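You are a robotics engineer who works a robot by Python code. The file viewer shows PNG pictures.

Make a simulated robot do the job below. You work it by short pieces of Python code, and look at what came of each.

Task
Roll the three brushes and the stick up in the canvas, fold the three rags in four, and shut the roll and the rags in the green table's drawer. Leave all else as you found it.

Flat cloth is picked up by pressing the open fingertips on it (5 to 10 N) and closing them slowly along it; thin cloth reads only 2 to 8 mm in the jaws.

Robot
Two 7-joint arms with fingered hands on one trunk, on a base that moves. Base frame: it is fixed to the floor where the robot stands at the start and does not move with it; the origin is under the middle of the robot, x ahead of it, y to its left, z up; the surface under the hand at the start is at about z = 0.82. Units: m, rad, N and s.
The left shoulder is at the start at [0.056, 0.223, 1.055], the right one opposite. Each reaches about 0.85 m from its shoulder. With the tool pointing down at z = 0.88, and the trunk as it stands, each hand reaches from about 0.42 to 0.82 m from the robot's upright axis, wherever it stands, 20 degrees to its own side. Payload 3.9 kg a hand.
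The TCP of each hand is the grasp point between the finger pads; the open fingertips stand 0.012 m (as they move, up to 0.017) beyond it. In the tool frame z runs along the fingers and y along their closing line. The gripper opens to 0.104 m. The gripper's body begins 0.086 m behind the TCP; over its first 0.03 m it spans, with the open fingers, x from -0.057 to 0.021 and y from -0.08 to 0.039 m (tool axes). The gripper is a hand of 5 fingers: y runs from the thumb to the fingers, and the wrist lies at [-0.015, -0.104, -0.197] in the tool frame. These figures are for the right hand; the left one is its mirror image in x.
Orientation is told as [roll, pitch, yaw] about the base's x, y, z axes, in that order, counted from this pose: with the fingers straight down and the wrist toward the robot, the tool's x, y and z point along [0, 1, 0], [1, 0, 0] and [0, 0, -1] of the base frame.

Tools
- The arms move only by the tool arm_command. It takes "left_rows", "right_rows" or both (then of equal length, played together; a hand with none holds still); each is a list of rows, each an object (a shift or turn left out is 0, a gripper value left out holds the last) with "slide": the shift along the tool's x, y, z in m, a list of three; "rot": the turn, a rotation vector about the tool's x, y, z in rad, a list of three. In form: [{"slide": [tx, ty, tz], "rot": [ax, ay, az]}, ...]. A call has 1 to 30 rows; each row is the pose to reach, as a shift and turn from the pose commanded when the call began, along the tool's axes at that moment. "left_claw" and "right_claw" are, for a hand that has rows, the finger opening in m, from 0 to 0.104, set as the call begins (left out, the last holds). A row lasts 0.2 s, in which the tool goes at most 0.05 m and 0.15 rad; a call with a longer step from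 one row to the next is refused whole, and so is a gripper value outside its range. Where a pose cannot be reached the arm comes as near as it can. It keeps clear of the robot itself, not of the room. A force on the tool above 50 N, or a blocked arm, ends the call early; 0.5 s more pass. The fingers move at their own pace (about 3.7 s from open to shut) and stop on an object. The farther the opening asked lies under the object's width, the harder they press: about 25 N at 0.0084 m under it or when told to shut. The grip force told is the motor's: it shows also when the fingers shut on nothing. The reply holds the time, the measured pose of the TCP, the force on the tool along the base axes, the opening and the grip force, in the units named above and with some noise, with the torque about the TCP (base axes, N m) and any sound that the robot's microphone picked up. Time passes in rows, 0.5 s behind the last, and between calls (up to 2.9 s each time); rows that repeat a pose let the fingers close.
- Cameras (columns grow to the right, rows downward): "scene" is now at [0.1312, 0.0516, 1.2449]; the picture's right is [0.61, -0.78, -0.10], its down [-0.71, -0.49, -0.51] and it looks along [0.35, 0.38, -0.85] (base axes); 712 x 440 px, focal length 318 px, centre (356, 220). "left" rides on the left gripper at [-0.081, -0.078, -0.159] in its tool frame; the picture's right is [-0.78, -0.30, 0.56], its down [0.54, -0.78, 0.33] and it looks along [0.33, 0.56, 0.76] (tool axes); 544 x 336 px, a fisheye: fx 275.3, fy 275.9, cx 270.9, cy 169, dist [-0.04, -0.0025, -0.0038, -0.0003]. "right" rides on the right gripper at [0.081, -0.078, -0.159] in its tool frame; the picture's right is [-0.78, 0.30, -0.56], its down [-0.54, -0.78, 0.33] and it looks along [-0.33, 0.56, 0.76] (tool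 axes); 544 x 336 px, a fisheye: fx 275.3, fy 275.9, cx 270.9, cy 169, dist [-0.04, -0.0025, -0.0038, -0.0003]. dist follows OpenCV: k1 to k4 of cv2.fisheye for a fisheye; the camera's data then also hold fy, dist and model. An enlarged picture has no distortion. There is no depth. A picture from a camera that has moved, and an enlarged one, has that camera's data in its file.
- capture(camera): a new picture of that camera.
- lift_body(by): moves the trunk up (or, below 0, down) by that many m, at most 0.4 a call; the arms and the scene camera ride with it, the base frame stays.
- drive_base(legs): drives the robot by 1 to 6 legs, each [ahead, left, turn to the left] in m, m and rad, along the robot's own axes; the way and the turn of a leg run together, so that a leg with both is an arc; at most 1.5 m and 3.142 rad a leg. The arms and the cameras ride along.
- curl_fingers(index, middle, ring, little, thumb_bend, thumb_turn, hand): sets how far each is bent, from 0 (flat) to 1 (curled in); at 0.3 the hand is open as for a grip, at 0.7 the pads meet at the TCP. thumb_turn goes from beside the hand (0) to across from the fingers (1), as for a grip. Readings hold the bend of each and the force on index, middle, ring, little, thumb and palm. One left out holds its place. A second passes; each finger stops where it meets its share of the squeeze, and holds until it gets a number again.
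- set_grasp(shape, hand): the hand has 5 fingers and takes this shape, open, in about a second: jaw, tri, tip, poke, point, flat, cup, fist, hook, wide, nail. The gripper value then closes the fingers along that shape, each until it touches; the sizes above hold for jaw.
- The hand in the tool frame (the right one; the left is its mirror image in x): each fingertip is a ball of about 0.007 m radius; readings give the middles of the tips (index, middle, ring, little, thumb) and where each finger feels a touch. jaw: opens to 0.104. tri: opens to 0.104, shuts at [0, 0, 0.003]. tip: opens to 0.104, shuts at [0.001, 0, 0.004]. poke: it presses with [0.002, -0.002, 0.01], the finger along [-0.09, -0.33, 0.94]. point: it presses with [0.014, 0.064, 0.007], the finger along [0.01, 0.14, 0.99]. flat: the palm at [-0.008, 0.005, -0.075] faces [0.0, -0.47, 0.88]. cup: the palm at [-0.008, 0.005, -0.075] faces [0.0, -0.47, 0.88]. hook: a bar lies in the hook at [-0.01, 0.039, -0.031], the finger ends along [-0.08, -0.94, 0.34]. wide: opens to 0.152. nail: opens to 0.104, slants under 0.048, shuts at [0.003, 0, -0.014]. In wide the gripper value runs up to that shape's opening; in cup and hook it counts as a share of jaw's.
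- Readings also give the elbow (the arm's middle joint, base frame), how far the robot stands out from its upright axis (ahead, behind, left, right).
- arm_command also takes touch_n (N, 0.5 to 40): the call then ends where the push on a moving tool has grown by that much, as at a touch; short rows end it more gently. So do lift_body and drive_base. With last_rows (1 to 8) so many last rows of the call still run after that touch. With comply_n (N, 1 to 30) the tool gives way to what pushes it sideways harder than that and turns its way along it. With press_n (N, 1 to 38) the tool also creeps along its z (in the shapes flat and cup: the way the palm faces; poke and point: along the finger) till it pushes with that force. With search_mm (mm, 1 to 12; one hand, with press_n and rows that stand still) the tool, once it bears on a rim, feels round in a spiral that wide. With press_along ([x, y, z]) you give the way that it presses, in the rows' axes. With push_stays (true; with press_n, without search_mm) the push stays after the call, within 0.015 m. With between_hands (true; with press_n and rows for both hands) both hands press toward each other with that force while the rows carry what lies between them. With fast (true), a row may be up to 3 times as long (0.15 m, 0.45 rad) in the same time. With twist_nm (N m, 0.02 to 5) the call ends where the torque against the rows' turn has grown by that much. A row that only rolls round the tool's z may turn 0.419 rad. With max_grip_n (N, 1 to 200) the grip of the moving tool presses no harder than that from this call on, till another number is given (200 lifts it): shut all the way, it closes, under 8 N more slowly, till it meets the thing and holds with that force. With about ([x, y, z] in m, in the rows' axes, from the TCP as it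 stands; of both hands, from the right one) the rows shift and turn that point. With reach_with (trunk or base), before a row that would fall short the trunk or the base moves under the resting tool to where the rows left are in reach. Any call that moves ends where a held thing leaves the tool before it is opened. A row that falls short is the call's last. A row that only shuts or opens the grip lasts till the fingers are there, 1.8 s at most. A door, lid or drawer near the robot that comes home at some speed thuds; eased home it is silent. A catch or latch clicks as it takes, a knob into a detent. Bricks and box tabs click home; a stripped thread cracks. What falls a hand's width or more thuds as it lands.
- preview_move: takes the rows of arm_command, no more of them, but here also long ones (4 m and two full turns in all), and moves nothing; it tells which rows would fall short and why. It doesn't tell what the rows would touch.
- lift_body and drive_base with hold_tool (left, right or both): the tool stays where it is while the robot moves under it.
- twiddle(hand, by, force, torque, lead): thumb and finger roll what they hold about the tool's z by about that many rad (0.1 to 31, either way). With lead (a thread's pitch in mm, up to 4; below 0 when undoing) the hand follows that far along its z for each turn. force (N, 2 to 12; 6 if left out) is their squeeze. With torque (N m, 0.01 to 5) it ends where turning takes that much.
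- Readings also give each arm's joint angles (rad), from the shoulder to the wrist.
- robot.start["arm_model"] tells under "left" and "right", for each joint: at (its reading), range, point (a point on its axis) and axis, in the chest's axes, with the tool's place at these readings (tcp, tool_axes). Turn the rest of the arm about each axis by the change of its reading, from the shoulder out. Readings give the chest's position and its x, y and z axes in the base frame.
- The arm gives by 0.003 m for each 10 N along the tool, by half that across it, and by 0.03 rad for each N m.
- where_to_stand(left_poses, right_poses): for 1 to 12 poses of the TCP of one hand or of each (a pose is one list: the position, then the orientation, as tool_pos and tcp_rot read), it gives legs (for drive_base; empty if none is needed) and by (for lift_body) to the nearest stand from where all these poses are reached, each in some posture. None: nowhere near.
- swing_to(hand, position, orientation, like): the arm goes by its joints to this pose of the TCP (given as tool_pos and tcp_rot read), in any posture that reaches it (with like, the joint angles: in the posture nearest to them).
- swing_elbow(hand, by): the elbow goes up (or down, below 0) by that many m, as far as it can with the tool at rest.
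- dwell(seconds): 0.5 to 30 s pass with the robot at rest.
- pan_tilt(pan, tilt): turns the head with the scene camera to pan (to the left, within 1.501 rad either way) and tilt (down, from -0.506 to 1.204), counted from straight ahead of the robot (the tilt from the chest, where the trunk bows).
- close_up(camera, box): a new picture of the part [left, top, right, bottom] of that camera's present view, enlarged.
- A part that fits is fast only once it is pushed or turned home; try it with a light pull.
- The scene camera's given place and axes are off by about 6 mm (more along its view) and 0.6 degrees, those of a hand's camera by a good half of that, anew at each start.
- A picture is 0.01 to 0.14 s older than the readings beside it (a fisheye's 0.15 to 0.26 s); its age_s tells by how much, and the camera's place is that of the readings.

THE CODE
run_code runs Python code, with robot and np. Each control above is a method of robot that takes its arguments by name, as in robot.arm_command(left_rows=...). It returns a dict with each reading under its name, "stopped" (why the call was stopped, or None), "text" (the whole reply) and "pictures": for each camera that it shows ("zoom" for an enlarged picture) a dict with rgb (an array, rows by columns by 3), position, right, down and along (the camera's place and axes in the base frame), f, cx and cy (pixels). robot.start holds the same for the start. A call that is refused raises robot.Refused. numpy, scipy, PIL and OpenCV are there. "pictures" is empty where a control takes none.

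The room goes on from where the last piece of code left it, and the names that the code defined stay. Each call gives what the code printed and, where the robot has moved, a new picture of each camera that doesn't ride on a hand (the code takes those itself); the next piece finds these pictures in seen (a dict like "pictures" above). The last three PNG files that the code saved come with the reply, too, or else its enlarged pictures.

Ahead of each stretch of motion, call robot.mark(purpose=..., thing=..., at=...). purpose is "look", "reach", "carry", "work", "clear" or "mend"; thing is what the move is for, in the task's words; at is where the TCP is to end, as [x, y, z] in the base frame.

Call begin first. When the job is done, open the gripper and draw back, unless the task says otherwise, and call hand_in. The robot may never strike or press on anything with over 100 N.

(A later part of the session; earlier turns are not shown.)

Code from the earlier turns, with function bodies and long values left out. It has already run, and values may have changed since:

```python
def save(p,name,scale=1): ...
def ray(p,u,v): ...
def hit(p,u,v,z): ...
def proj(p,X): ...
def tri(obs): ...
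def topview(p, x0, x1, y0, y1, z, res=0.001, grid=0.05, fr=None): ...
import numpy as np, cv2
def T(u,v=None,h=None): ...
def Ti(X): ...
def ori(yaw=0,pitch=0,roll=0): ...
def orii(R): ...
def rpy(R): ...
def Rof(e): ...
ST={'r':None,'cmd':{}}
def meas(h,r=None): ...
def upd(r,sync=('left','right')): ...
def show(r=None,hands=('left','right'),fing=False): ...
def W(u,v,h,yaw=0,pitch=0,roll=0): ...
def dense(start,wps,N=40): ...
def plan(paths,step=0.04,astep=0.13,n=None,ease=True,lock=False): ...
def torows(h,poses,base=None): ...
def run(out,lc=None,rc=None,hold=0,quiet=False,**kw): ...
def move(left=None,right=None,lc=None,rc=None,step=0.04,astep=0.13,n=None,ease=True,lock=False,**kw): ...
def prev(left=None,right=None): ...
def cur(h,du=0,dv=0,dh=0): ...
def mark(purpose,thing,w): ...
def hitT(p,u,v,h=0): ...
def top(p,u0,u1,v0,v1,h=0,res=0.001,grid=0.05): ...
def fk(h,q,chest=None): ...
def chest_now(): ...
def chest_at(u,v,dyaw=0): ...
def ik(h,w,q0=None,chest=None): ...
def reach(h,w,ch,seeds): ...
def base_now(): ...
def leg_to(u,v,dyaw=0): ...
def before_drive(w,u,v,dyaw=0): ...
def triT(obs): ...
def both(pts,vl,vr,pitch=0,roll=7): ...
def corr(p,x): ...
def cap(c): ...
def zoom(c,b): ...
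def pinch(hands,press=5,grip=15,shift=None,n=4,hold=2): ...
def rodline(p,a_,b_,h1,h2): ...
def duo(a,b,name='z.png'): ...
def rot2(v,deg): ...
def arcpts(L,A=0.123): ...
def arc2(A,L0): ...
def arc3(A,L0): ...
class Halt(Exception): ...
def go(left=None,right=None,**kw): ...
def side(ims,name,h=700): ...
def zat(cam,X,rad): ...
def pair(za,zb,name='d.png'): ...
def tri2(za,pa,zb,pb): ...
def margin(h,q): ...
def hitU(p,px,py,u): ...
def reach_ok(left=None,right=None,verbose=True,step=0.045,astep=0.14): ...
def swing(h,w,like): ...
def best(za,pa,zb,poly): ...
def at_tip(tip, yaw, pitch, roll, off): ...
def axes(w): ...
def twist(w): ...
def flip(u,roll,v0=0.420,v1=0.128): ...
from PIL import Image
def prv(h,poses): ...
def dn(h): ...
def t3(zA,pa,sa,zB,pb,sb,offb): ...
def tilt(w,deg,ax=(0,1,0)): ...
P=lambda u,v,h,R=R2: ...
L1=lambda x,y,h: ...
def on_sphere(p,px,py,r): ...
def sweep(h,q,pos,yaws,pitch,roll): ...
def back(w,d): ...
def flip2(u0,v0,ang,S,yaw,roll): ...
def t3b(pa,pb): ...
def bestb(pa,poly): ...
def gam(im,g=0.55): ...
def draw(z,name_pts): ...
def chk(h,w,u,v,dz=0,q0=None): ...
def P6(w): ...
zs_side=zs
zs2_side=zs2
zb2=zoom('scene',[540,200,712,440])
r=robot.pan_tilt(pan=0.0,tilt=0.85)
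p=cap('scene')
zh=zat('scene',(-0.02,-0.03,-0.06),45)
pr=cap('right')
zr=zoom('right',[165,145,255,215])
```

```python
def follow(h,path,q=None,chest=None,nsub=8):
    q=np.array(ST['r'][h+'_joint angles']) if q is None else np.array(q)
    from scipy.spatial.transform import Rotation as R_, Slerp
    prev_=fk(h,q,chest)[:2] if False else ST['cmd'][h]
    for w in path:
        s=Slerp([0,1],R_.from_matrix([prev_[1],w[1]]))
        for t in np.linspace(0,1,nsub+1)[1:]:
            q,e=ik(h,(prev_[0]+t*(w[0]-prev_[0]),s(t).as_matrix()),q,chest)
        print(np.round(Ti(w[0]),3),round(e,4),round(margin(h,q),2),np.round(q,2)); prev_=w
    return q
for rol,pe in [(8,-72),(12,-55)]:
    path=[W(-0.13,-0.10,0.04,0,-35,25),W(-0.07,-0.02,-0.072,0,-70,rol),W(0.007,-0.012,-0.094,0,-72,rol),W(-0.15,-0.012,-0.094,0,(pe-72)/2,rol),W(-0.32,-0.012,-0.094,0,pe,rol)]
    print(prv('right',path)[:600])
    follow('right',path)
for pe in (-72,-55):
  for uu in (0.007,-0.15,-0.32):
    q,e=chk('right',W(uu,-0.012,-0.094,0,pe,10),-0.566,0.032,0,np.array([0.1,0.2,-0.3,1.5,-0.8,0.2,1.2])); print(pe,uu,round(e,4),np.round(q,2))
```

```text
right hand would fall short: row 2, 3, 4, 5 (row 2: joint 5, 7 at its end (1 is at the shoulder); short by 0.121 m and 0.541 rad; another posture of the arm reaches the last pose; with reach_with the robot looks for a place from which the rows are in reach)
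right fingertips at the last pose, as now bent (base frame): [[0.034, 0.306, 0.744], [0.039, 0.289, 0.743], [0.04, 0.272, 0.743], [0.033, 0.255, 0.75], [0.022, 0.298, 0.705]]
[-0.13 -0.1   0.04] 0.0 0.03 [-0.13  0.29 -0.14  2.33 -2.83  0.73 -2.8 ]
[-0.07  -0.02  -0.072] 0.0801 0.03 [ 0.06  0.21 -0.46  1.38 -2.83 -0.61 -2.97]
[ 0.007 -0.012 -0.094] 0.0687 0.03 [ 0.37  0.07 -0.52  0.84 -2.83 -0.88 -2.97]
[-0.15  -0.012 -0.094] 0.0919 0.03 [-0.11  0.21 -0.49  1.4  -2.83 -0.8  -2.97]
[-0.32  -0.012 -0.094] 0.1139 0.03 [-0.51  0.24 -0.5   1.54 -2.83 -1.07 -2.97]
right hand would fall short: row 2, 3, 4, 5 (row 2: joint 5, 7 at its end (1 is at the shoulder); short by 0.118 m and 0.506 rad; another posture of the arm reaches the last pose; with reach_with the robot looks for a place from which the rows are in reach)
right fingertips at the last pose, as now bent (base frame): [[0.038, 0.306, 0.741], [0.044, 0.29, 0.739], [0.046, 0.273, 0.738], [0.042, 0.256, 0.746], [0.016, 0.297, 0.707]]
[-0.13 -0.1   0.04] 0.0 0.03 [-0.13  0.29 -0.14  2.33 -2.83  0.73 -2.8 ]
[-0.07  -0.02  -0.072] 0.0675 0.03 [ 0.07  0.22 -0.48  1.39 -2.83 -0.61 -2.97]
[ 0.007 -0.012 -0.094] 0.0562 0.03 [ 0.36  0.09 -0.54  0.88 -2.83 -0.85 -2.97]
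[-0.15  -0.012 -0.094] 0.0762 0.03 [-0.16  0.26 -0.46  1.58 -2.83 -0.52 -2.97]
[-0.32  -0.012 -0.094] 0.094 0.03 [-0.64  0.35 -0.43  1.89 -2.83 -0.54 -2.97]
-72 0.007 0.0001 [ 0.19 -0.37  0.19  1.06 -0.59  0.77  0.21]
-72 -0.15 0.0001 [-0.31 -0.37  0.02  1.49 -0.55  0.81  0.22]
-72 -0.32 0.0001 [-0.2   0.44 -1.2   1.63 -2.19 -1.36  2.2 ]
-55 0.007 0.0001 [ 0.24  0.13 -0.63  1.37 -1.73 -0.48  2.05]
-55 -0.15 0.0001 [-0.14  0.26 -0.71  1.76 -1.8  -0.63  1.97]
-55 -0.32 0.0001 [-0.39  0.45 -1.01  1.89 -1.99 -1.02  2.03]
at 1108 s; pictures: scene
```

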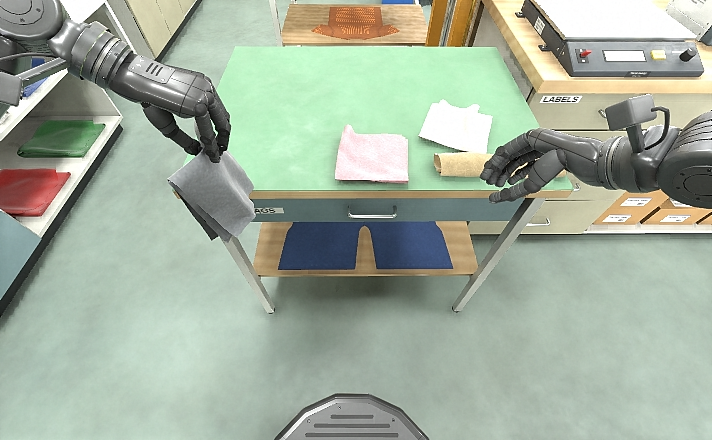

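```python
q0=np.array(ST['r']['right_joint angles'])
print(fk('right',q0)[:2] if isinstance(fk('right',q0),tuple) else fk('right',q0))
ptsT=np.array([[0,0,0.012],[0,0.045,-0.04],[-0.05,0.04,-0.05],[0,-0.04,0],[0,-0.08,-0.09],[0.1,-0.078,-0.159],[0.081,-0.1,-0.14]])
def swingsim(h,q0,q1,n=12):
    for t in np.linspace(0,1,n+1):
        f=fk(h,q0+t*(q1-q0)); pos,Rm=f[0],f[1]
        P_=np.array([Ti(pos+Rm@x) for x in ptsT])
        print(round(t,2),np.round(Ti(pos),3),'max u',round(P_[:,0].max(),3),'min h',round(P_[:,2].min(),3),'max v',round(P_[:,1].max(),3))
for wp in [W(-0.13,-0.04,-0.04,0,-60,10),W(-0.16,-0.06,0.0,0,-45,15)]:
  for seed in ([0.0,0.3,-0.7,1.8,-1.6,-0.6,1.9],):
    q1,e=ik('right',wp,np.array(seed)); print(np.round(q1,2),e)
    swingsim('right',q0,q1)
    sv=ST['cmd']['right']; ST['cmd']['right']=wp
    follow('right',[W(-0.06,-0.015,-0.075,0,-72,8),W(0.007,-0.012,-0.094,0,-72,8),W(-0.15,-0.012,-0.094,0,-64,8),W(-0.32,-0.012,-0.094,0,-55,8)],q1)
    ST['cmd']['right']=sv
```

```text
(array([0.2409, 0.1554, 0.9704]), array([[-0.1217,  0.9894, -0.0788],
       [ 0.8098,  0.1449,  0.5685],
       [ 0.5739,  0.0054, -0.8189]]))
[-0.08  0.37 -0.73  1.88 -1.69 -0.66  1.91] 5.07695829475289e-06
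0.0 [-0.127 -0.182  0.15 ] max u -0.082 min h 0.141 max v -0.175
0.08 [-0.119 -0.136  0.149] max u -0.074 min h 0.136 max v -0.126
0.17 [-0.115 -0.09   0.149] max u -0.073 min h 0.11 max v -0.079
0.25 [-0.112 -0.047  0.15 ] max u -0.078 min h 0.091 max v -0.035
0.33 [-0.11  -0.012  0.151] max u -0.086 min h 0.083 max v -0.0
0.42 [-0.107  0.015  0.15 ] max u -0.081 min h 0.087 max v 0.025
0.5 [-0.102  0.032  0.144] max u -0.096 min h 0.087 max v 0.041
0.58 [-0.097  0.041  0.131] max u -0.089 min h 0.028 max v 0.062
0.67 [-0.093  0.041  0.111] max u -0.082 min h -0.023 max v 0.07
0.75 [-0.093  0.033  0.083] max u -0.081 min h -0.05 max v 0.067
0.83 [-0.097  0.017  0.047] max u -0.085 min h -0.056 max v 0.046
0.92 [-0.108 -0.007  0.006] max u -0.097 min h -0.057 max v 0.029
1.0 [-0.13 -0.04 -0.04] max u -0.12 min h -0.075 max v 0.031
[-0.06  -0.015 -0.075] 0.0 0.65 [ 0.21  0.25 -0.89  1.37 -2.03 -0.92  2.33]
[ 0.007 -0.012 -0.094] 0.0 0.51 [ 0.39  0.15 -0.91  1.05 -2.05 -0.94  2.5 ]
[-0.15  -0.012 -0.094] 0.0 0.71 [-0.03  0.3  -0.88  1.62 -1.96 -0.89  2.15]
[-0.32  -0.012 -0.094] 0.0 0.63 [-0.42  0.42 -0.98  1.89 -2.01 -1.01  2.01]
[ 0.    0.63 -0.82  2.25 -0.91 -0.81  1.45] 6.0675424829252944e-05
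0.0 [-0.127 -0.182  0.15 ] max u -0.082 min h 0.141 max v -0.175
0.08 [-0.135 -0.129  0.152] max u -0.088 min h 0.136 max v -0.119
0.17 [-0.142 -0.082  0.159] max u -0.099 min h 0.115 max v -0.071
0.25 [-0.148 -0.044  0.168] max u -0.114 min h 0.105 max v -0.032
0.33 [-0.149 -0.016  0.176] max u -0.115 min h 0.107 max v -0.004
0.42 [-0.146  0.002  0.18 ] max u -0.118 min h 0.121 max v 0.012
0.5 [-0.14   0.011  0.177] max u -0.133 min h 0.111 max v 0.023
0.58 [-0.133  0.011  0.166] max u -0.123 min h 0.053 max v 0.035
0.67 [-0.128  0.006  0.145] max u -0.117 min h 0.015 max v 0.038
0.75 [-0.127 -0.004  0.116] max u -0.115 min h 0.004 max v 0.031
0.83 [-0.131 -0.018  0.081] max u -0.12 min h 0.008 max v 0.009
0.92 [-0.142 -0.036  0.042] max u -0.132 min h 0.01 max v -0.005
1.0 [-0.16 -0.06 -0.  ] max u -0.152 min h -0.028 max v -0.005
[-0.06  -0.015 -0.075] 0.0 0.7 [ 0.28  0.3  -1.02  1.37 -1.89 -1.01  2.28]
[ 0.007 -0.012 -0.094] 0.0 0.54 [ 0.45  0.19 -1.04  1.05 -1.92 -1.01  2.46]
[-0.15  -0.012 -0.094] 0.0 0.77 [ 0.06  0.37 -1.03  1.62 -1.82 -1.    2.1 ]
[-0.32  -0.012 -0.094] 0.0 0.63 [-0.29  0.48 -1.15  1.89 -1.89 -1.15  1.95]
at 1108 s; pictures: none, as the robot has not moved
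```

```python
wp=W(-0.13,-0.04,-0.04,0,-60,10)
q1,e=ik('right',wp,np.array([0.0,0.3,-0.7,1.8,-1.6,-0.6,1.9]))
mark('reach','drawer handle',W(0.007,-0.012,-0.094,0,-72,8))
r=swing('right',wp,q1)
r=go(right=[W(-0.075,-0.018,-0.074,0,-71,8),W(-0.035,-0.013,-0.083,0,-72,8)],rc=0.032)
show(hands=('right',),fing=True)
pr=cap('right'); Image.fromarray(gam(pr['rgb'])).resize((1088,672)).save('c.png')
zh2=zat('scene',(-0.02,-0.03,-0.06),45); save(zh2,'b.png',1)
```

```text
right uvh [-0.1305 -0.0406 -0.0395] ypr [  0.5 -60.1   9.7] F [-0.5 -0.9 -0.1] w 0.025 gf 0.0 ff [0.0, 0.1, 0.0, 0.1, 0.1, 0.0] q [-0.08  0.38 -0.73  1.89 -1.68 -0.66  1.92]
right uvh [-0.0347 -0.0132 -0.0842] ypr [ -0.5 -71.8   8.1] F [-1.  -1.3 -0.4] w 0.0294 gf 0.2 ff [0.0, 0.0, 0.0, 0.1, 0.0, 0.0] q [ 0.27  0.22 -0.89  1.26 -2.03 -0.93  2.38]
  > right joints allow a turn about the tool's z of: [1.047, -5.061]
right uvh [-0.0347 -0.0132 -0.0842] ypr [ -0.5 -71.8   8.1] F [-1.  -1.3 -0.4] w 0.0294 gf 0.2 ff [0.0, 0.0, 0.0, 0.1, 0.0, 0.0] q [ 0.27  0.22 -0.89  1.26 -2.03 -0.93  2.38]
  tips [[-0.0249, -0.0073, -0.0637], [-0.0231, -0.0241, -0.0645], [-0.0237, -0.0412, -0.0639], [-0.0331, -0.0566, -0.0585], [-0.0394, -0.0129, -0.1079]] bend [0.58, 0.58, 0.58, 0.58, 0.59, 1.0]
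  > right joints allow a turn about the tool's z of: [1.047, -5.061]
at 1114 s; pictures: scene, c.png, b.png
```

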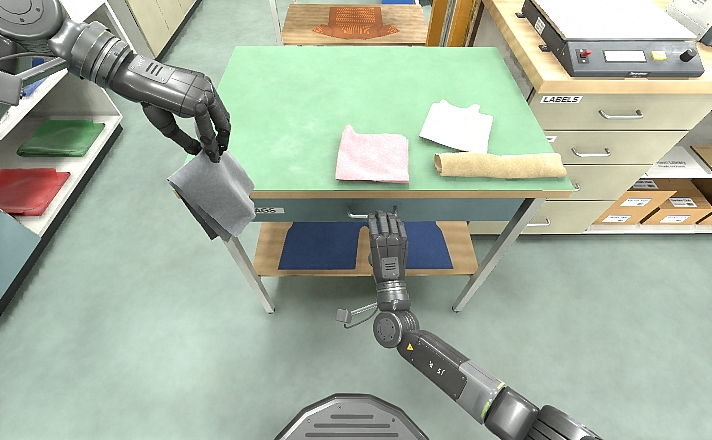

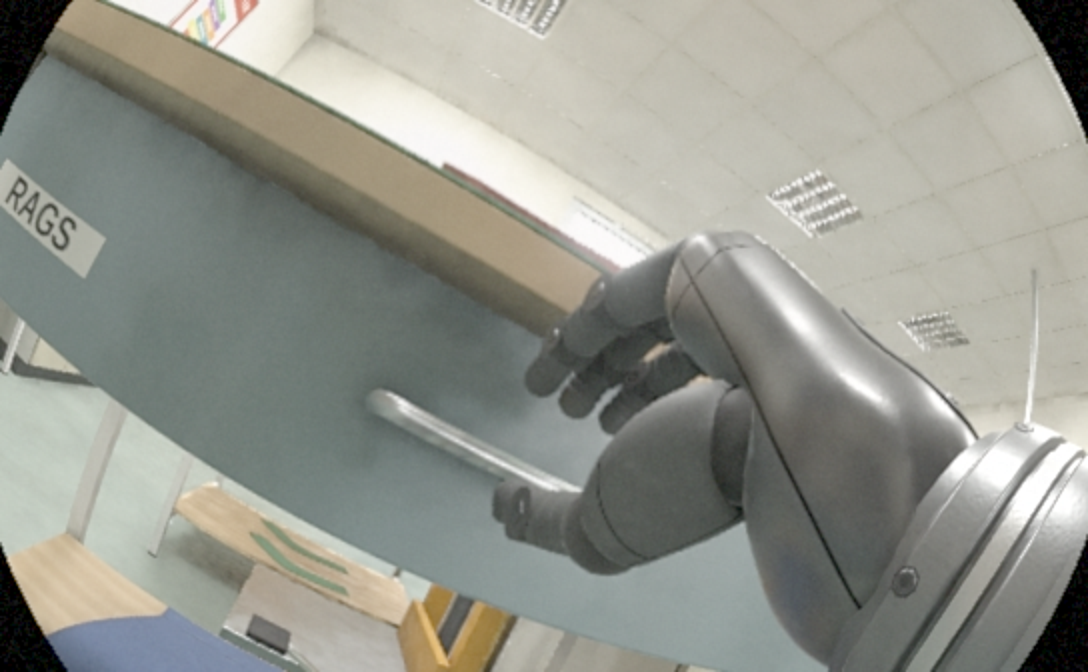

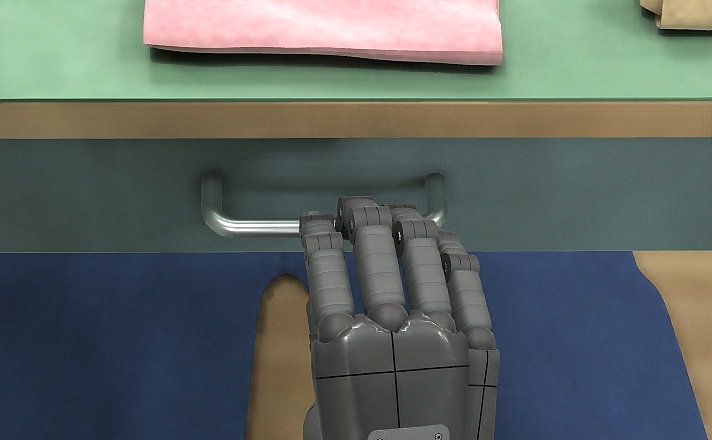

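```python
for u in (-0.005,0.002,0.008):
    print(u,np.round(hitU(pr,240,226,u),4),np.round(hitU(pr,200,206.5,u),4),np.round(hitU(zh2,270,228,u),4))
print('face top',[np.round(hitU(pr,200,128,u),4) for u in (0.02,0.027,0.035)],'lower edge',np.round(hitU(pr,200,109,0.0),4),'top edge',np.round(hitU(pr,200,71,0.0),4))
print('drawer bottom',np.round(hitU(pr,200,286,0.027),4), 'Lbase',np.round(hitU(pr,187,201,0.027),4))
```

```text
-0.005 [-0.005  -0.0032 -0.0946] [-0.005   0.0319 -0.0955] [-0.005   0.0084 -0.087 ]
0.002 [ 0.002  -0.0048 -0.0943] [ 0.002   0.0314 -0.0953] [ 0.002   0.008  -0.0963]
0.008 [ 0.008  -0.0062 -0.094 ] [ 0.008  0.031 -0.095] [ 0.008   0.0077 -0.1043]
face top [array([ 0.02  ,  0.0634, -0.0337]), array([ 0.027 ,  0.0639, -0.0316]), array([ 0.035 ,  0.0645, -0.0292])] lower edge [ 0.      0.0705 -0.0253] top edge [0.     0.0895 0.0056]
drawer bottom [ 0.027  -0.0016 -0.1601] Lbase [ 0.027   0.0422 -0.0955]
at 1114 s; pictures: none, as the robot has not moved
```

```python
G=W(0.006,-0.008,-0.0965,0,-72,8)
r=go(right=[W(-0.015,-0.010,-0.093,0,-72,8),G],n=5,touch_n=5)
r=move(right=[cur('right')],n=6,ease=False,rc=0.0,max_grip_n=22)
show(hands=('right',),fing=True)
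zr=zoom('right',[170,130,350,290]); zr['rgb']=gam(zr['rgb'])
zh2=zat('scene',(-0.02,-0.03,-0.06),45); pair(zh2,zr)
```

```text
right uvh [ 0.0059 -0.0072 -0.0962] ypr [  0.3 -72.2   7.9] F [-0.6 -1.1  0.4] w 0.0294 gf 0.0 ff [0.0, 0.0, 0.0, 0.0, 0.0, 0.0] q [ 0.4   0.15 -0.93  1.04 -2.05 -0.96  2.5 ]
  > right joints allow a turn about the tool's z of: [0.873, -5.061]
right uvh [ 0.0079 -0.0074 -0.0981] ypr [  2.5 -72.    5.7] F [ 3.  -0.8 -0.1] w 0.0 gf 21.8 ff [8.5, 2.1, 2.6, 6.2, 21.5, 0.1] q [ 0.4   0.15 -0.93  1.04 -2.05 -0.95  2.5 ]
  > right_touch: [[0.0049, 0.0023, -0.0035], [-0.0091, 0.0008, -0.0036], [-0.0278, 0.0022, -0.007], [-0.0431, 0.0038, -0.0115], [0.0003, -0.0053, -0.005]]
  > right joints allow a turn about the tool's z of: [0.873, -5.061]
right uvh [ 0.0079 -0.0074 -0.0981] ypr [  2.5 -72.    5.7] F [ 3.  -0.8 -0.1] w 0.0 gf 21.8 ff [8.5, 2.1, 2.6, 6.2, 21.5, 0.1] q [ 0.4   0.15 -0.93  1.04 -2.05 -0.95  2.5 ]
  tips [[0.0118, -0.0023, -0.0936], [0.0109, -0.0169, -0.0965], [0.0122, -0.0348, -0.0976], [0.0057, -0.0511, -0.088], [0.0087, -0.0067, -0.1063]] bend [0.71, 0.72, 0.71, 0.7, 0.7, 1.0]
  > right_touch: [[0.0049, 0.0023, -0.0035], [-0.0091, 0.0008, -0.0036], [-0.0278, 0.0022, -0.007], [-0.0431, 0.0038, -0.0115], [0.0003, -0.0053, -0.005]]
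  > right joints allow a turn about the tool's z of: [0.873, -5.061]
offset 712
at 1118 s; pictures: scene, d.png
```

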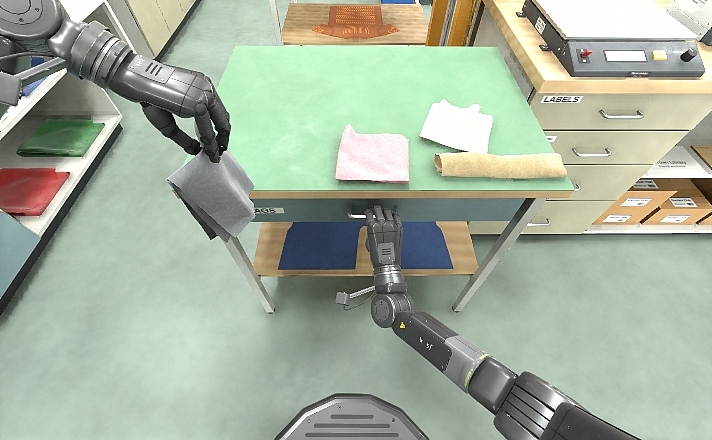

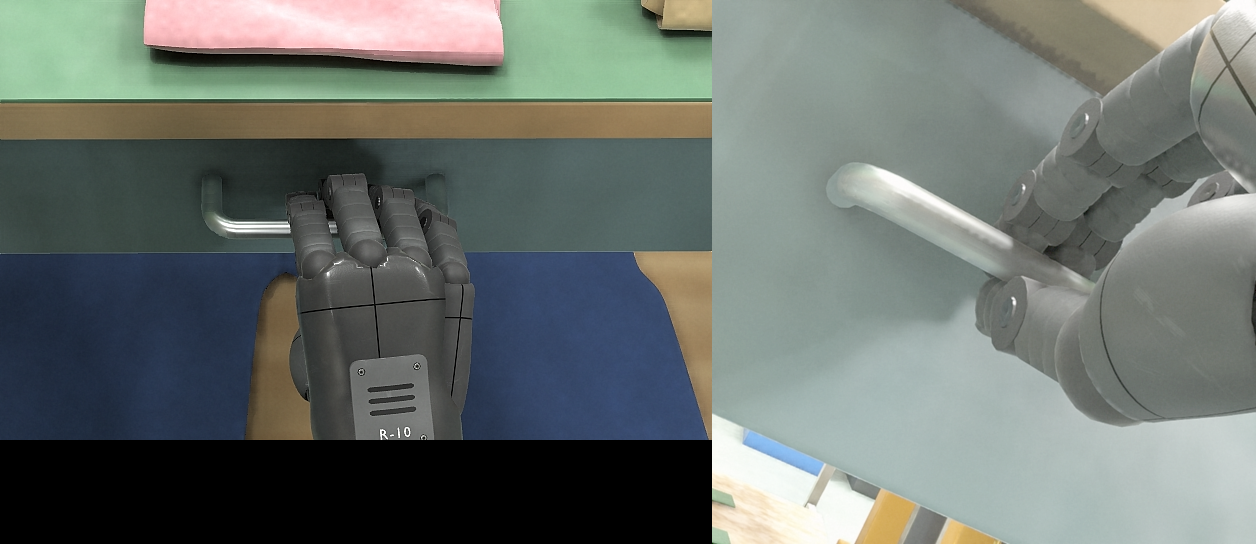

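```python
mark('work','drawer',W(-0.31,-0.008,-0.0965,0,-64,8))
r=move(right=[cur('right',-0.04,0,0)],n=5,touch_n=25)
print(r['stopped'], [l for l in r['text'].split('\n') if 'sound' in l.lower()])
show(hands=('right',),fing=True)
```

```text
right uvh [-0.0322 -0.0081 -0.098 ] ypr [  2.1 -72.1   6. ] F [ 2.4 -3.  -0.2] w 0.0 gf 21.8 ff [8.2, 1.5, 2.5, 6.7, 21.6, 0.1] q [ 0.3   0.2  -0.93  1.18 -2.04 -0.97  2.43]
  > right_touch: [[0.0073, 0.0034, -0.0024], [-0.0097, 0.001, -0.0037], [-0.0283, 0.0018, -0.0072], [-0.0419, 0.0042, -0.0119], [0.0005, -0.0053, -0.0051]]
  > right joints allow a turn about the tool's z of: [1.047, -5.061]
None []
right uvh [-0.0322 -0.0081 -0.098 ] ypr [  2.1 -72.1   6. ] F [ 2.4 -3.  -0.2] w 0.0 gf 21.8 ff [8.2, 1.5, 2.5, 6.7, 21.6, 0.1] q [ 0.3   0.2  -0.93  1.18 -2.04 -0.97  2.43]
  tips [[-0.03, -0.001, -0.095], [-0.0291, -0.0175, -0.0965], [-0.0279, -0.0355, -0.0976], [-0.0344, -0.0517, -0.088], [-0.0314, -0.0073, -0.1062]] bend [0.71, 0.72, 0.71, 0.7, 0.71, 1.0]
  > right_touch: [[0.0073, 0.0034, -0.0024], [-0.0097, 0.001, -0.0037], [-0.0283, 0.0018, -0.0072], [-0.0419, 0.0042, -0.0119], [0.0005, -0.0053, -0.0051]]
  > right joints allow a turn about the tool's z of: [1.047, -5.061]
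at 1121 s; pictures: scene
```

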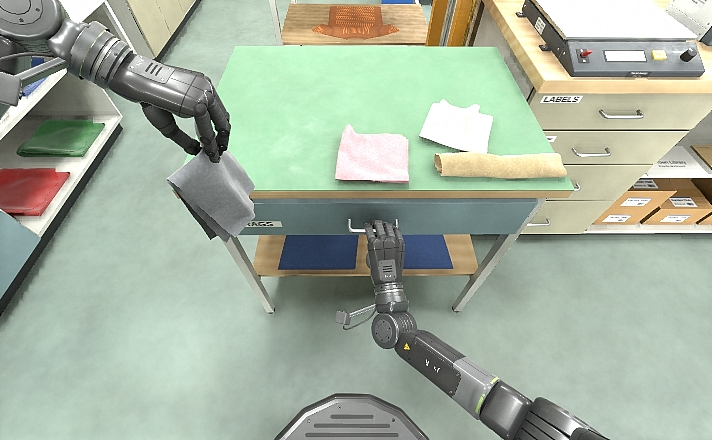

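```python
print(prv('right',[cur('right',-0.1,0,0),cur('right',-0.2,0,0),cur('right',-0.25,0,0),cur('right',-0.30,0,0)])[:400])
r=move(right=[cur('right',-0.15,-0.001,0)],n=11,comply_n=5)
print(r['stopped'], [l for l in r['text'].split('\n') if 'sound' in l.lower()])
show(hands=('right',))
p=cap('scene'); save(p,'a.png',2)
```

```text
every row is in reach
right fingertips at the last pose, as now bent (base frame): [[0.014, 0.308, 0.728], [0.017, 0.291, 0.727], [0.02, 0.274, 0.725], [0.016, 0.256, 0.734], [0.012, 0.301, 0.717]]
right uvh [-0.1825 -0.0088 -0.098 ] ypr [  2.9 -72.    5.4] F [ 2.6 -2.2 -2.9] w 0.0 gf 22.0 ff [8.4, 1.7, 1.2, 5.3, 22.6, 0.0] q [-0.01  0.34 -1.01  1.52 -2.1  -1.11  2.26]
  > right_touch: [[0.0053, 0.0038, -0.0032], [-0.0094, 0.0006, -0.0029], [-0.0285, 0.0019, -0.0069], [-0.0442, 0.0042, -0.0123], [-0.0003, -0.0049, -0.006]]
  > right joints allow a turn about the tool's z of: [1.047, -2.269]
None []
right uvh [-0.1825 -0.0088 -0.098 ] ypr [  2.9 -72.    5.4] F [ 2.6 -2.2 -2.9] w 0.0 gf 22.0 ff [8.4, 1.7, 1.2, 5.3, 22.6, 0.0] q [-0.01  0.34 -1.01  1.52 -2.1  -1.11  2.26]
  > right_touch: [[0.0053, 0.0038, -0.0032], [-0.0094, 0.0006, -0.0029], [-0.0285, 0.0019, -0.0069], [-0.0442, 0.0042, -0.0123], [-0.0003, -0.0049, -0.006]]
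  > right joints allow a turn about the tool's z of: [1.047, -2.269]
at 1123 s; pictures: scene, a.png
```

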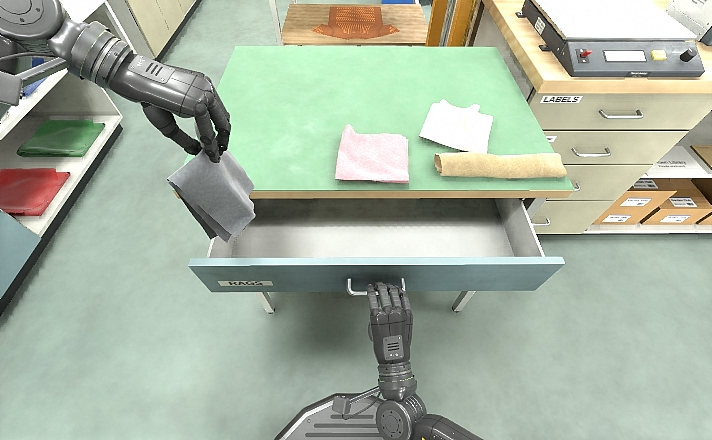

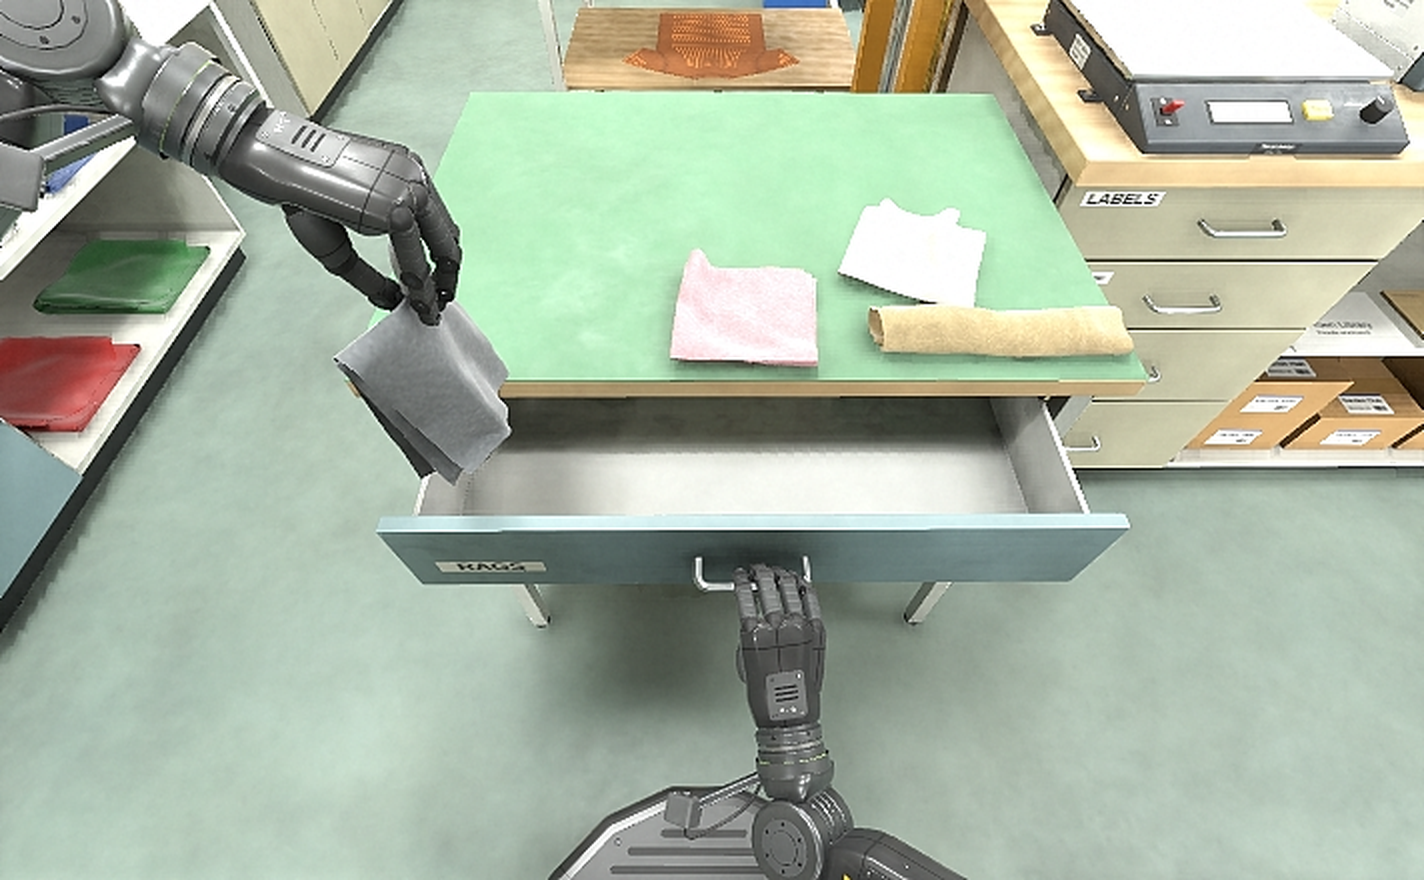

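```python
print(prv('right',[cur('right',-0.1,0,0),cur('right',-0.15,0,0),cur('right',-0.17,0,0),cur('right',-0.19,0,0)])[:400])
r=go(right=[cur('right',-0.165,-0.001,-0.0005)],n=14,ease=False,comply_n=5,touch_n=9)
print(r['stopped'], [l for l in r['text'].split('\n') if 'sound' in l.lower()])
show(hands=('right',))
p=cap('scene'); save(p,'a.png',2)
```

```text
every row is in reach
right fingertips at the last pose, as now bent (base frame): [[-0.026, 0.301, 0.727], [-0.023, 0.284, 0.725], [-0.02, 0.267, 0.725], [-0.025, 0.249, 0.733], [-0.027, 0.294, 0.717]]
right uvh [-0.3473 -0.0101 -0.098 ] ypr [  4.5 -72.1   3.8] F [ 2.3 -2.2 -2.5] w 0.0 gf 22.0 ff [8.6, 1.7, 1.0, 4.8, 22.1, 0.0] q [-0.28  0.42 -1.17  1.6  -2.26 -1.38  2.19]
  > right_touch: [[0.0066, 0.0031, -0.0036], [-0.0089, 0.0001, -0.0028], [-0.0277, 0.0021, -0.0069], [-0.0438, 0.0034, -0.0125], [-0.0004, -0.0054, -0.0051]]
  > right joints allow a turn about the tool's z of: [0.349, -2.094]
None []
right uvh [-0.3473 -0.0101 -0.098 ] ypr [  4.5 -72.1   3.8] F [ 2.3 -2.2 -2.5] w 0.0 gf 22.0 ff [8.6, 1.7, 1.0, 4.8, 22.1, 0.0] q [-0.28  0.42 -1.17  1.6  -2.26 -1.38  2.19]
  > right_touch: [[0.0066, 0.0031, -0.0036], [-0.0089, 0.0001, -0.0028], [-0.0277, 0.0021, -0.0069], [-0.0438, 0.0034, -0.0125], [-0.0004, -0.0054, -0.0051]]
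  > right joints allow a turn about the tool's z of: [0.349, -2.094]
at 1130 s; pictures: scene, a.png
```

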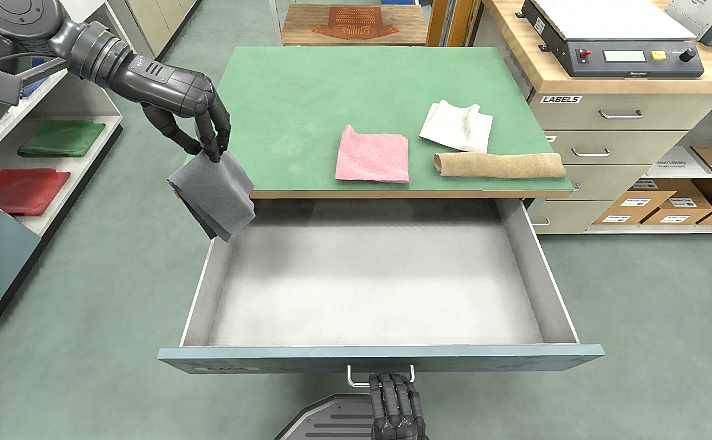

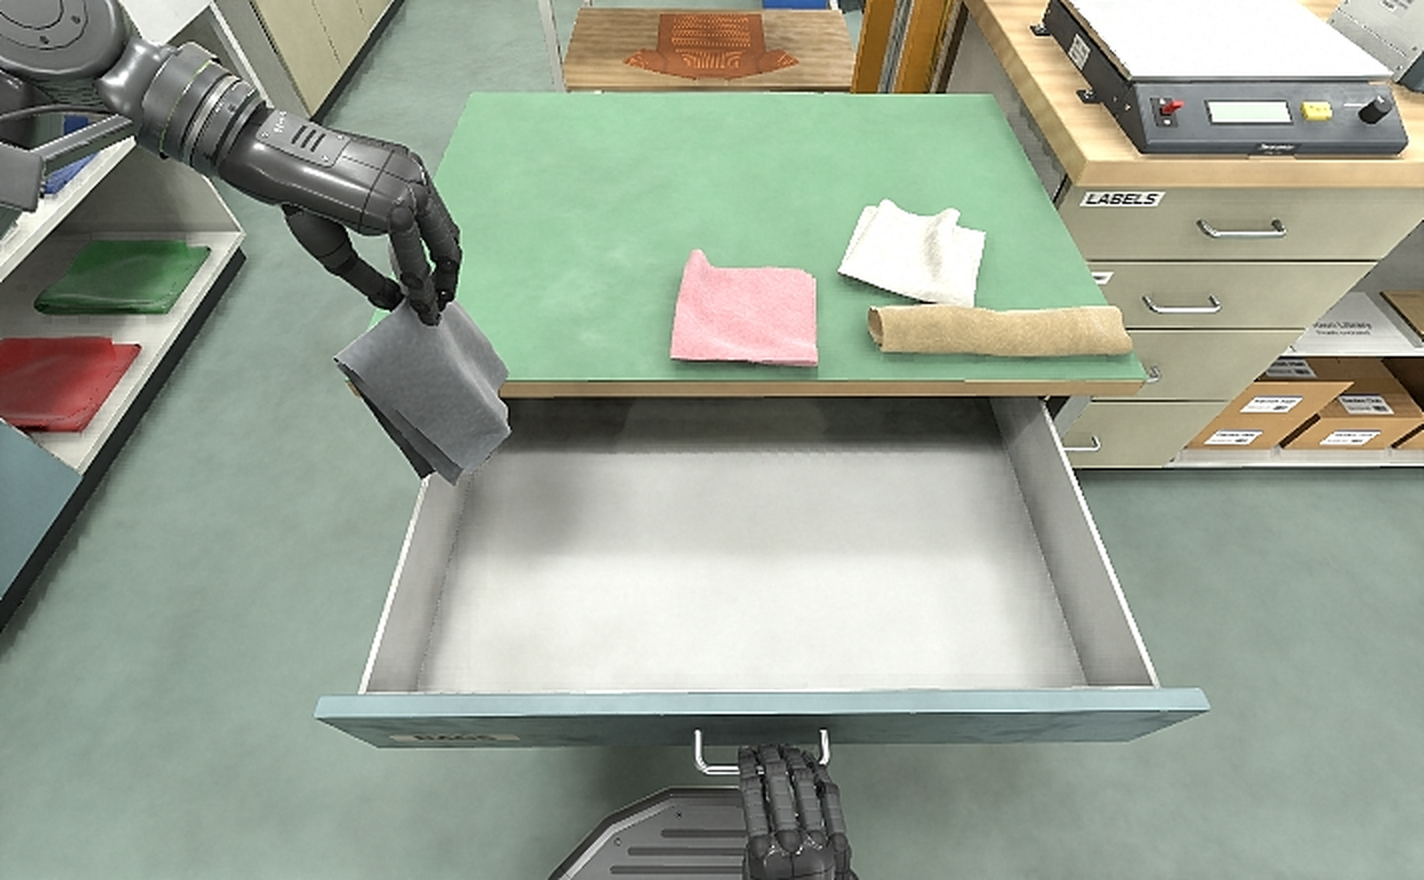

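```python
pl=cap('left'); Image.fromarray(gam(pl['rgb'])).resize((1088,672)).save('c.png')
for h in (-0.03,-0.04,-0.05):
    print(h,'panel',np.round(hitT(p,319/2,696/2,h),3),np.round(hitT(p,315/2,714/2,h),3),np.round(hitT(p,1200/2,689/2,h),3),np.round(hitT(p,1209/2,708/2,h),3))
    print('   walls',np.round(hitT(p,364/2,692/2,h),3),np.round(hitT(p,427/2,482/2,h),3),np.round(hitT(p,1155/2,686/2,h),3),np.round(hitT(p,1041/2,400/2,h),3))
for h in (-0.14,-0.15,-0.16):
    print(h,'floor',np.round(hitT(p,415/2,690/2,h),3),np.round(hitT(p,468/2,478/2,h),3),np.round(hitT(p,1087/2,686/2,h),3),np.round(hitT(p,1003/2,445/2,h),3))
print(Ti(p['position']))
```

```text
-0.03 panel [-0.312  0.335 -0.03 ] [-0.325  0.333 -0.03 ] [-0.306 -0.375 -0.03 ] [-0.321 -0.376 -0.03 ]
   walls [-0.309  0.3   -0.03 ] [-0.11   0.302 -0.03 ] [-0.304 -0.339 -0.03 ] [ 0.    -0.341 -0.03 ]
-0.04 panel [-0.309  0.341 -0.04 ] [-0.323  0.339 -0.04 ] [-0.303 -0.383 -0.04 ] [-0.318 -0.383 -0.04 ]
   walls [-0.306  0.305 -0.04 ] [-0.104  0.307 -0.04 ] [-0.301 -0.346 -0.04 ] [ 0.009 -0.348 -0.04 ]
-0.05 panel [-0.306  0.346 -0.05 ] [-0.32   0.344 -0.05 ] [-0.301 -0.39  -0.05 ] [-0.316 -0.391 -0.05 ]
   walls [-0.303  0.311 -0.05 ] [-0.097  0.312 -0.05 ] [-0.298 -0.353 -0.05 ] [ 0.017 -0.355 -0.05 ]
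-0.14 floor [-0.278  0.308 -0.14 ] [-0.034  0.311 -0.14 ] [-0.274 -0.348 -0.14 ] [ 0.019 -0.346 -0.14 ]
-0.15 floor [-0.275  0.312 -0.15 ] [-0.028  0.315 -0.15 ] [-0.271 -0.354 -0.15 ] [ 0.026 -0.352 -0.15 ]
-0.16 floor [-0.272  0.316 -0.16 ] [-0.021  0.32  -0.16 ] [-0.268 -0.36  -0.16 ] [ 0.034 -0.358 -0.16 ]
[-0.4482  0.0315  0.5011]
at 1130 s; pictures: c.png
```

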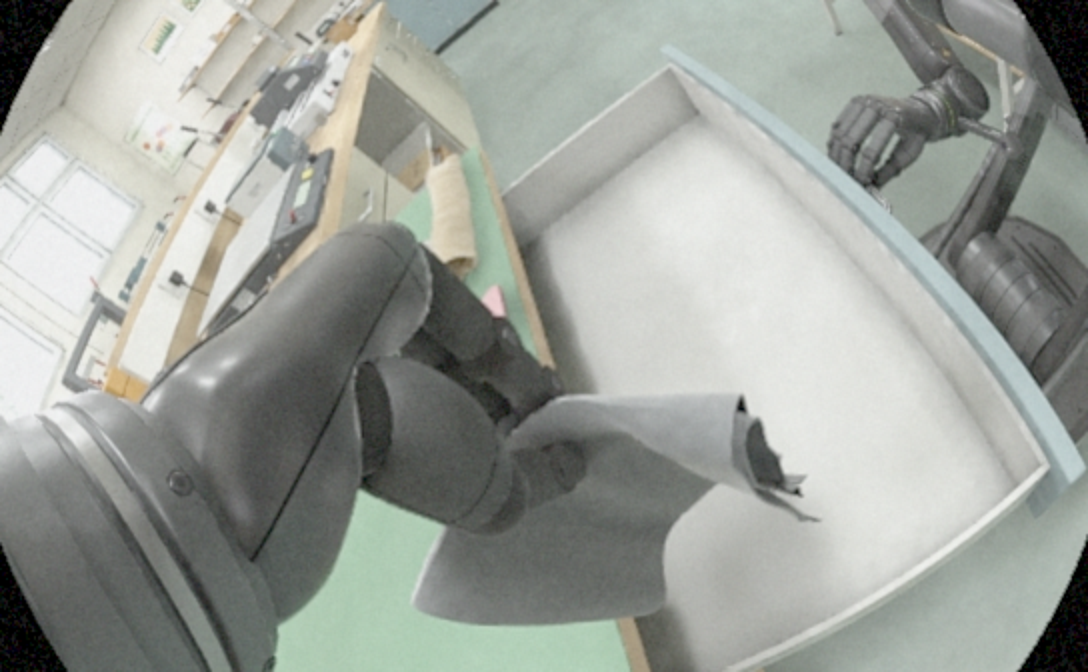

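```python
def hitV(p,x,y,v):
    a=np.array(hitT(p,x,y,-0.3)); b=np.array(hitT(p,x,y,-0.05)); t=(v-a[1])/(b[1]-a[1]); return a+t*(b-a)
zc=zoom('left',[300,10,400,100]); save(zc,'c.png',1)
for v in (-0.345,-0.355):
    print(v,'floor corner',np.round(hitV(pl,350,55.5,v),3),'floor line',np.round(hitV(pl,300,90,v),3),'top corner',np.round(hitV(pl,335,33,v),3))
print(triT([(pl,335,33),(p,1157/2,686/2)]), triT([(pl,523,233),(p,362/2,692/2)]))
print('panel corner',triT([(pl,331,24.5),(p,1200/2,689/2)]))
for h in (-0.14,-0.15): print(h,'front floor line',np.round(hitT(pl,450,165,h),3),np.round(hitT(pl,350,55.5,h),3),np.round(hitT(pl,505,237,h),3))
```

```text
-0.345 floor corner [-0.302 -0.345 -0.139] floor line [-0.117 -0.345 -0.134] top corner [-0.301 -0.345 -0.048]
-0.355 floor corner [-0.304 -0.355 -0.146] floor line [-0.116 -0.355 -0.14 ] top corner [-0.303 -0.355 -0.053]
(array([-0.3005, -0.3531, -0.0504]), [0.0025, 0.0025]) (array([-0.3063,  0.3128, -0.046 ]), [0.0033, 0.0033])
panel corner (array([-0.3084, -0.3737, -0.0311]), [0.0029, 0.0029])
-0.14 front floor line [-0.297  0.117 -0.14 ] [-0.303 -0.346 -0.14 ] [-0.309  0.292 -0.14 ]
-0.15 front floor line [-0.299  0.112 -0.15 ] [-0.305 -0.361 -0.15 ] [-0.312  0.291 -0.15 ]
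at 1130 s; pictures: c.png
```

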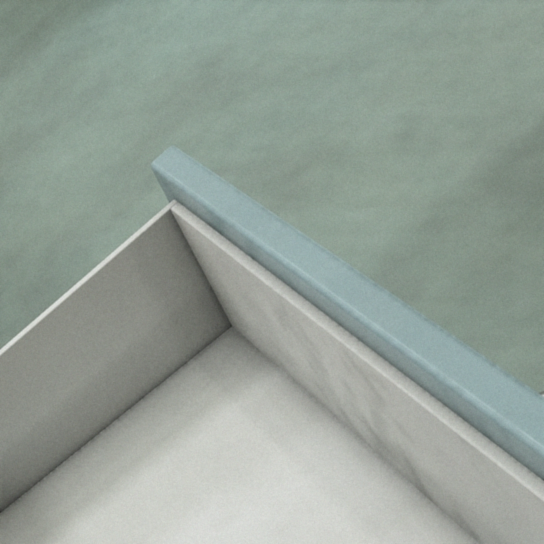

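```python
FL=-0.147
pathR=[W(-0.378,-0.012,-0.088,0,-72,8),W(-0.385,-0.07,-0.03,0,-58,15),W(-0.35,-0.16,0.05,0,-35,15),W(-0.2,-0.25,0.09,3,-10,5),W(0.0,-0.29,0.09,7,0,0),W(0.062,-0.29,0.015,7,0,0)]
print(prv('right',pathR)[:500]); follow('right',pathR)
pathL=[W(-0.08,0.225,0.12,-45,-15,0),W(-0.06,0.22,0.03,0,-22,0),W(-0.06,0.22,-0.012,0,-22,0),W(-0.11,0.22,-0.07,0,-18,0),W(-0.165,0.22,-0.117,0,-10,0),W(-0.2,0.22,-0.11,0,-3,0)]
print(prv('left',pathL)[:500]); follow('left',pathL)
```

```text
right hand would fall short: row 2, 3, 4, 5, 6 (row 2: the arm would meet the robot's body; short by 0.066 m and 0.227 rad; another posture of the arm reaches the last pose; with reach_with the robot looks for a place from which the rows are in reach)
right fingertips at the last pose, as now bent (base frame): [[0.444, 0.08, 0.83], [0.446, 0.063, 0.832], [0.451, 0.047, 0.833], [0.46, 0.033, 0.845], [0.435, 0.072, 0.83]]
[-0.378 -0.012 -0.088] 0.0 0.57 [-0.34  0.43 -1.19  1.63 -2.3  -1.43  2.18]
[-0.385 -0.07  -0.03 ] 0.0 0.38 [-0.47  0.79 -1.17  2.13 -2.07 -1.21  2.11]
[-0.35 -0.16  0.05] 0.0486 0.03 [-0.46  1.34 -1.1   2.48 -1.69 -1.23  2.27]
[-0.2  -0.25  0.09] 0.0129 0.03 [-0.29  2.36 -0.24  2.48 -0.07 -0.52  2.41]
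[ 0.   -0.29  0.09] 0.0001 0.11 [-0.75  2.45  0.3   1.69  1.62 -0.3   0.77]
[ 0.062 -0.29   0.015] 0.0 0.04 [-1.11  2.52  0.48  1.35  1.77 -0.27  0.57]
every row is in reach
left fingertips at the last pose, as now bent (base frame): [[0.115, 0.537, 0.706], [0.112, 0.554, 0.705], [0.109, 0.57, 0.709], [0.108, 0.586, 0.722], [0.098, 0.541, 0.706]]
[-0.08   0.225  0.12 ] 0.0 0.48 [ 1.02  1.13 -0.9   2.04  1.36 -0.86  0.02]
[-0.06  0.22  0.03] 0.0 0.34 [ 0.63  0.82 -0.86  2.17  0.08 -1.26  1.08]
[-0.06   0.22  -0.012] 0.0 0.42 [ 0.55  0.8  -0.89  2.1  -0.02 -1.16  1.13]
[-0.11  0.22 -0.07] 0.0 0.4 [ 0.41  0.83 -0.93  2.12 -0.13 -1.14  1.21]
[-0.165  0.22  -0.117] 0.0 0.38 [ 0.32  0.85 -0.97  2.13 -0.11 -1.16  1.23]
[-0.2   0.22 -0.11] 0.0 0.29 [ 0.32  0.88 -0.97  2.23  0.03 -1.27  1.2 ]
at 1130 s; pictures: scene
```

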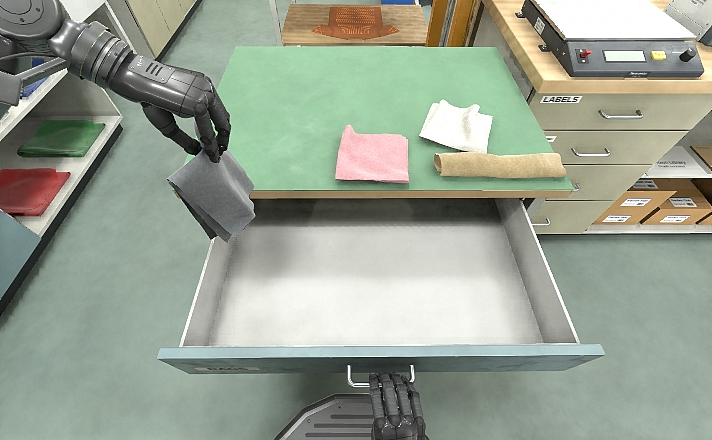

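```python
for pathR in ([W(-0.378,-0.014,-0.09,2,-72,8),W(-0.382,-0.12,-0.065,20,-70,8),W(-0.37,-0.22,0.02,40,-62,5),W(-0.27,-0.28,0.07,40,-45,0),W(-0.12,-0.30,0.09,25,-22,0),W(0.03,-0.29,0.085,7,0,0),W(0.062,-0.29,0.015,7,0,0)],
 [W(-0.378,-0.014,-0.09,2,-72,8),W(-0.382,-0.10,-0.055,12,-72,8),W(-0.37,-0.17,0.02,22,-68,5),W(-0.25,-0.23,0.06,25,-55,0),W(-0.10,-0.28,0.085,15,-28,0),W(0.03,-0.29,0.085,7,0,0),W(0.062,-0.29,0.015,7,0,0)]):
    print(reach_ok(right=pathR)); follow('right',pathR)
```

```text
PREVIEW: right hand would fall short: row 11, 12, 13, 14, 15, 16, 17, 18, 19 (row 11: joint 7 at its end (1 is at the shoulder); short by 0.023 m and 0.07 rad; another posture of the arm reaches the last pose; with reach_with the robot looks for a place from which the rows are in reach)
right fingertips at the last pose, as now bent (bas
False
[-0.378 -0.014 -0.09 ] 0.0 0.56 [-0.33  0.45 -1.2   1.63 -2.3  -1.41  2.2 ]
[-0.382 -0.12  -0.065] 0.0 0.5 [-0.29  0.96 -1.22  1.85 -2.3  -1.35  2.5 ]
[-0.37 -0.22  0.02] 0.0 0.16 [-0.25  1.58 -1.2   2.09 -2.31 -1.34  2.84]
[-0.27 -0.28  0.07] 0.0 0.03 [-0.49  2.11 -0.82  2.23 -1.86 -1.27  2.97]
[-0.12 -0.3   0.09] 0.0 0.24 [-0.26  2.05 -0.26  2.15 -1.03 -0.23  2.77]
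[ 0.03  -0.29   0.085] 0.0 0.15 [-0.88  2.42  0.47  1.55  1.69 -0.4   0.63]
[ 0.062 -0.29   0.015] 0.0 0.03 [-1.12  2.5   0.51  1.35  1.74 -0.29  0.58]
True
[-0.378 -0.014 -0.09 ] 0.0 0.56 [-0.33  0.45 -1.2   1.63 -2.3  -1.41  2.2 ]
[-0.382 -0.1   -0.055] 0.0 0.58 [-0.34  0.84 -1.2   1.87 -2.29 -1.39  2.36]
[-0.37 -0.17  0.02] 0.0 0.33 [-0.38  1.28 -1.16  2.18 -2.2  -1.37  2.43]
[-0.25 -0.23  0.06] 0.0 0.16 [-0.19  1.66 -0.96  2.35 -1.69 -1.09  2.55]
[-0.1   -0.28   0.085] 0.0 0.29 [-0.48  1.94 -0.02  2.23 -0.43 -0.51  2.17]
[ 0.03  -0.29   0.085] 0.0001 0.11 [-0.86  2.45  0.42  1.55  1.74 -0.36  0.61]
[ 0.062 -0.29   0.015] 0.0 0.04 [-1.11  2.52  0.48  1.35  1.77 -0.27  0.57]
at 1130 s; pictures: scene
```

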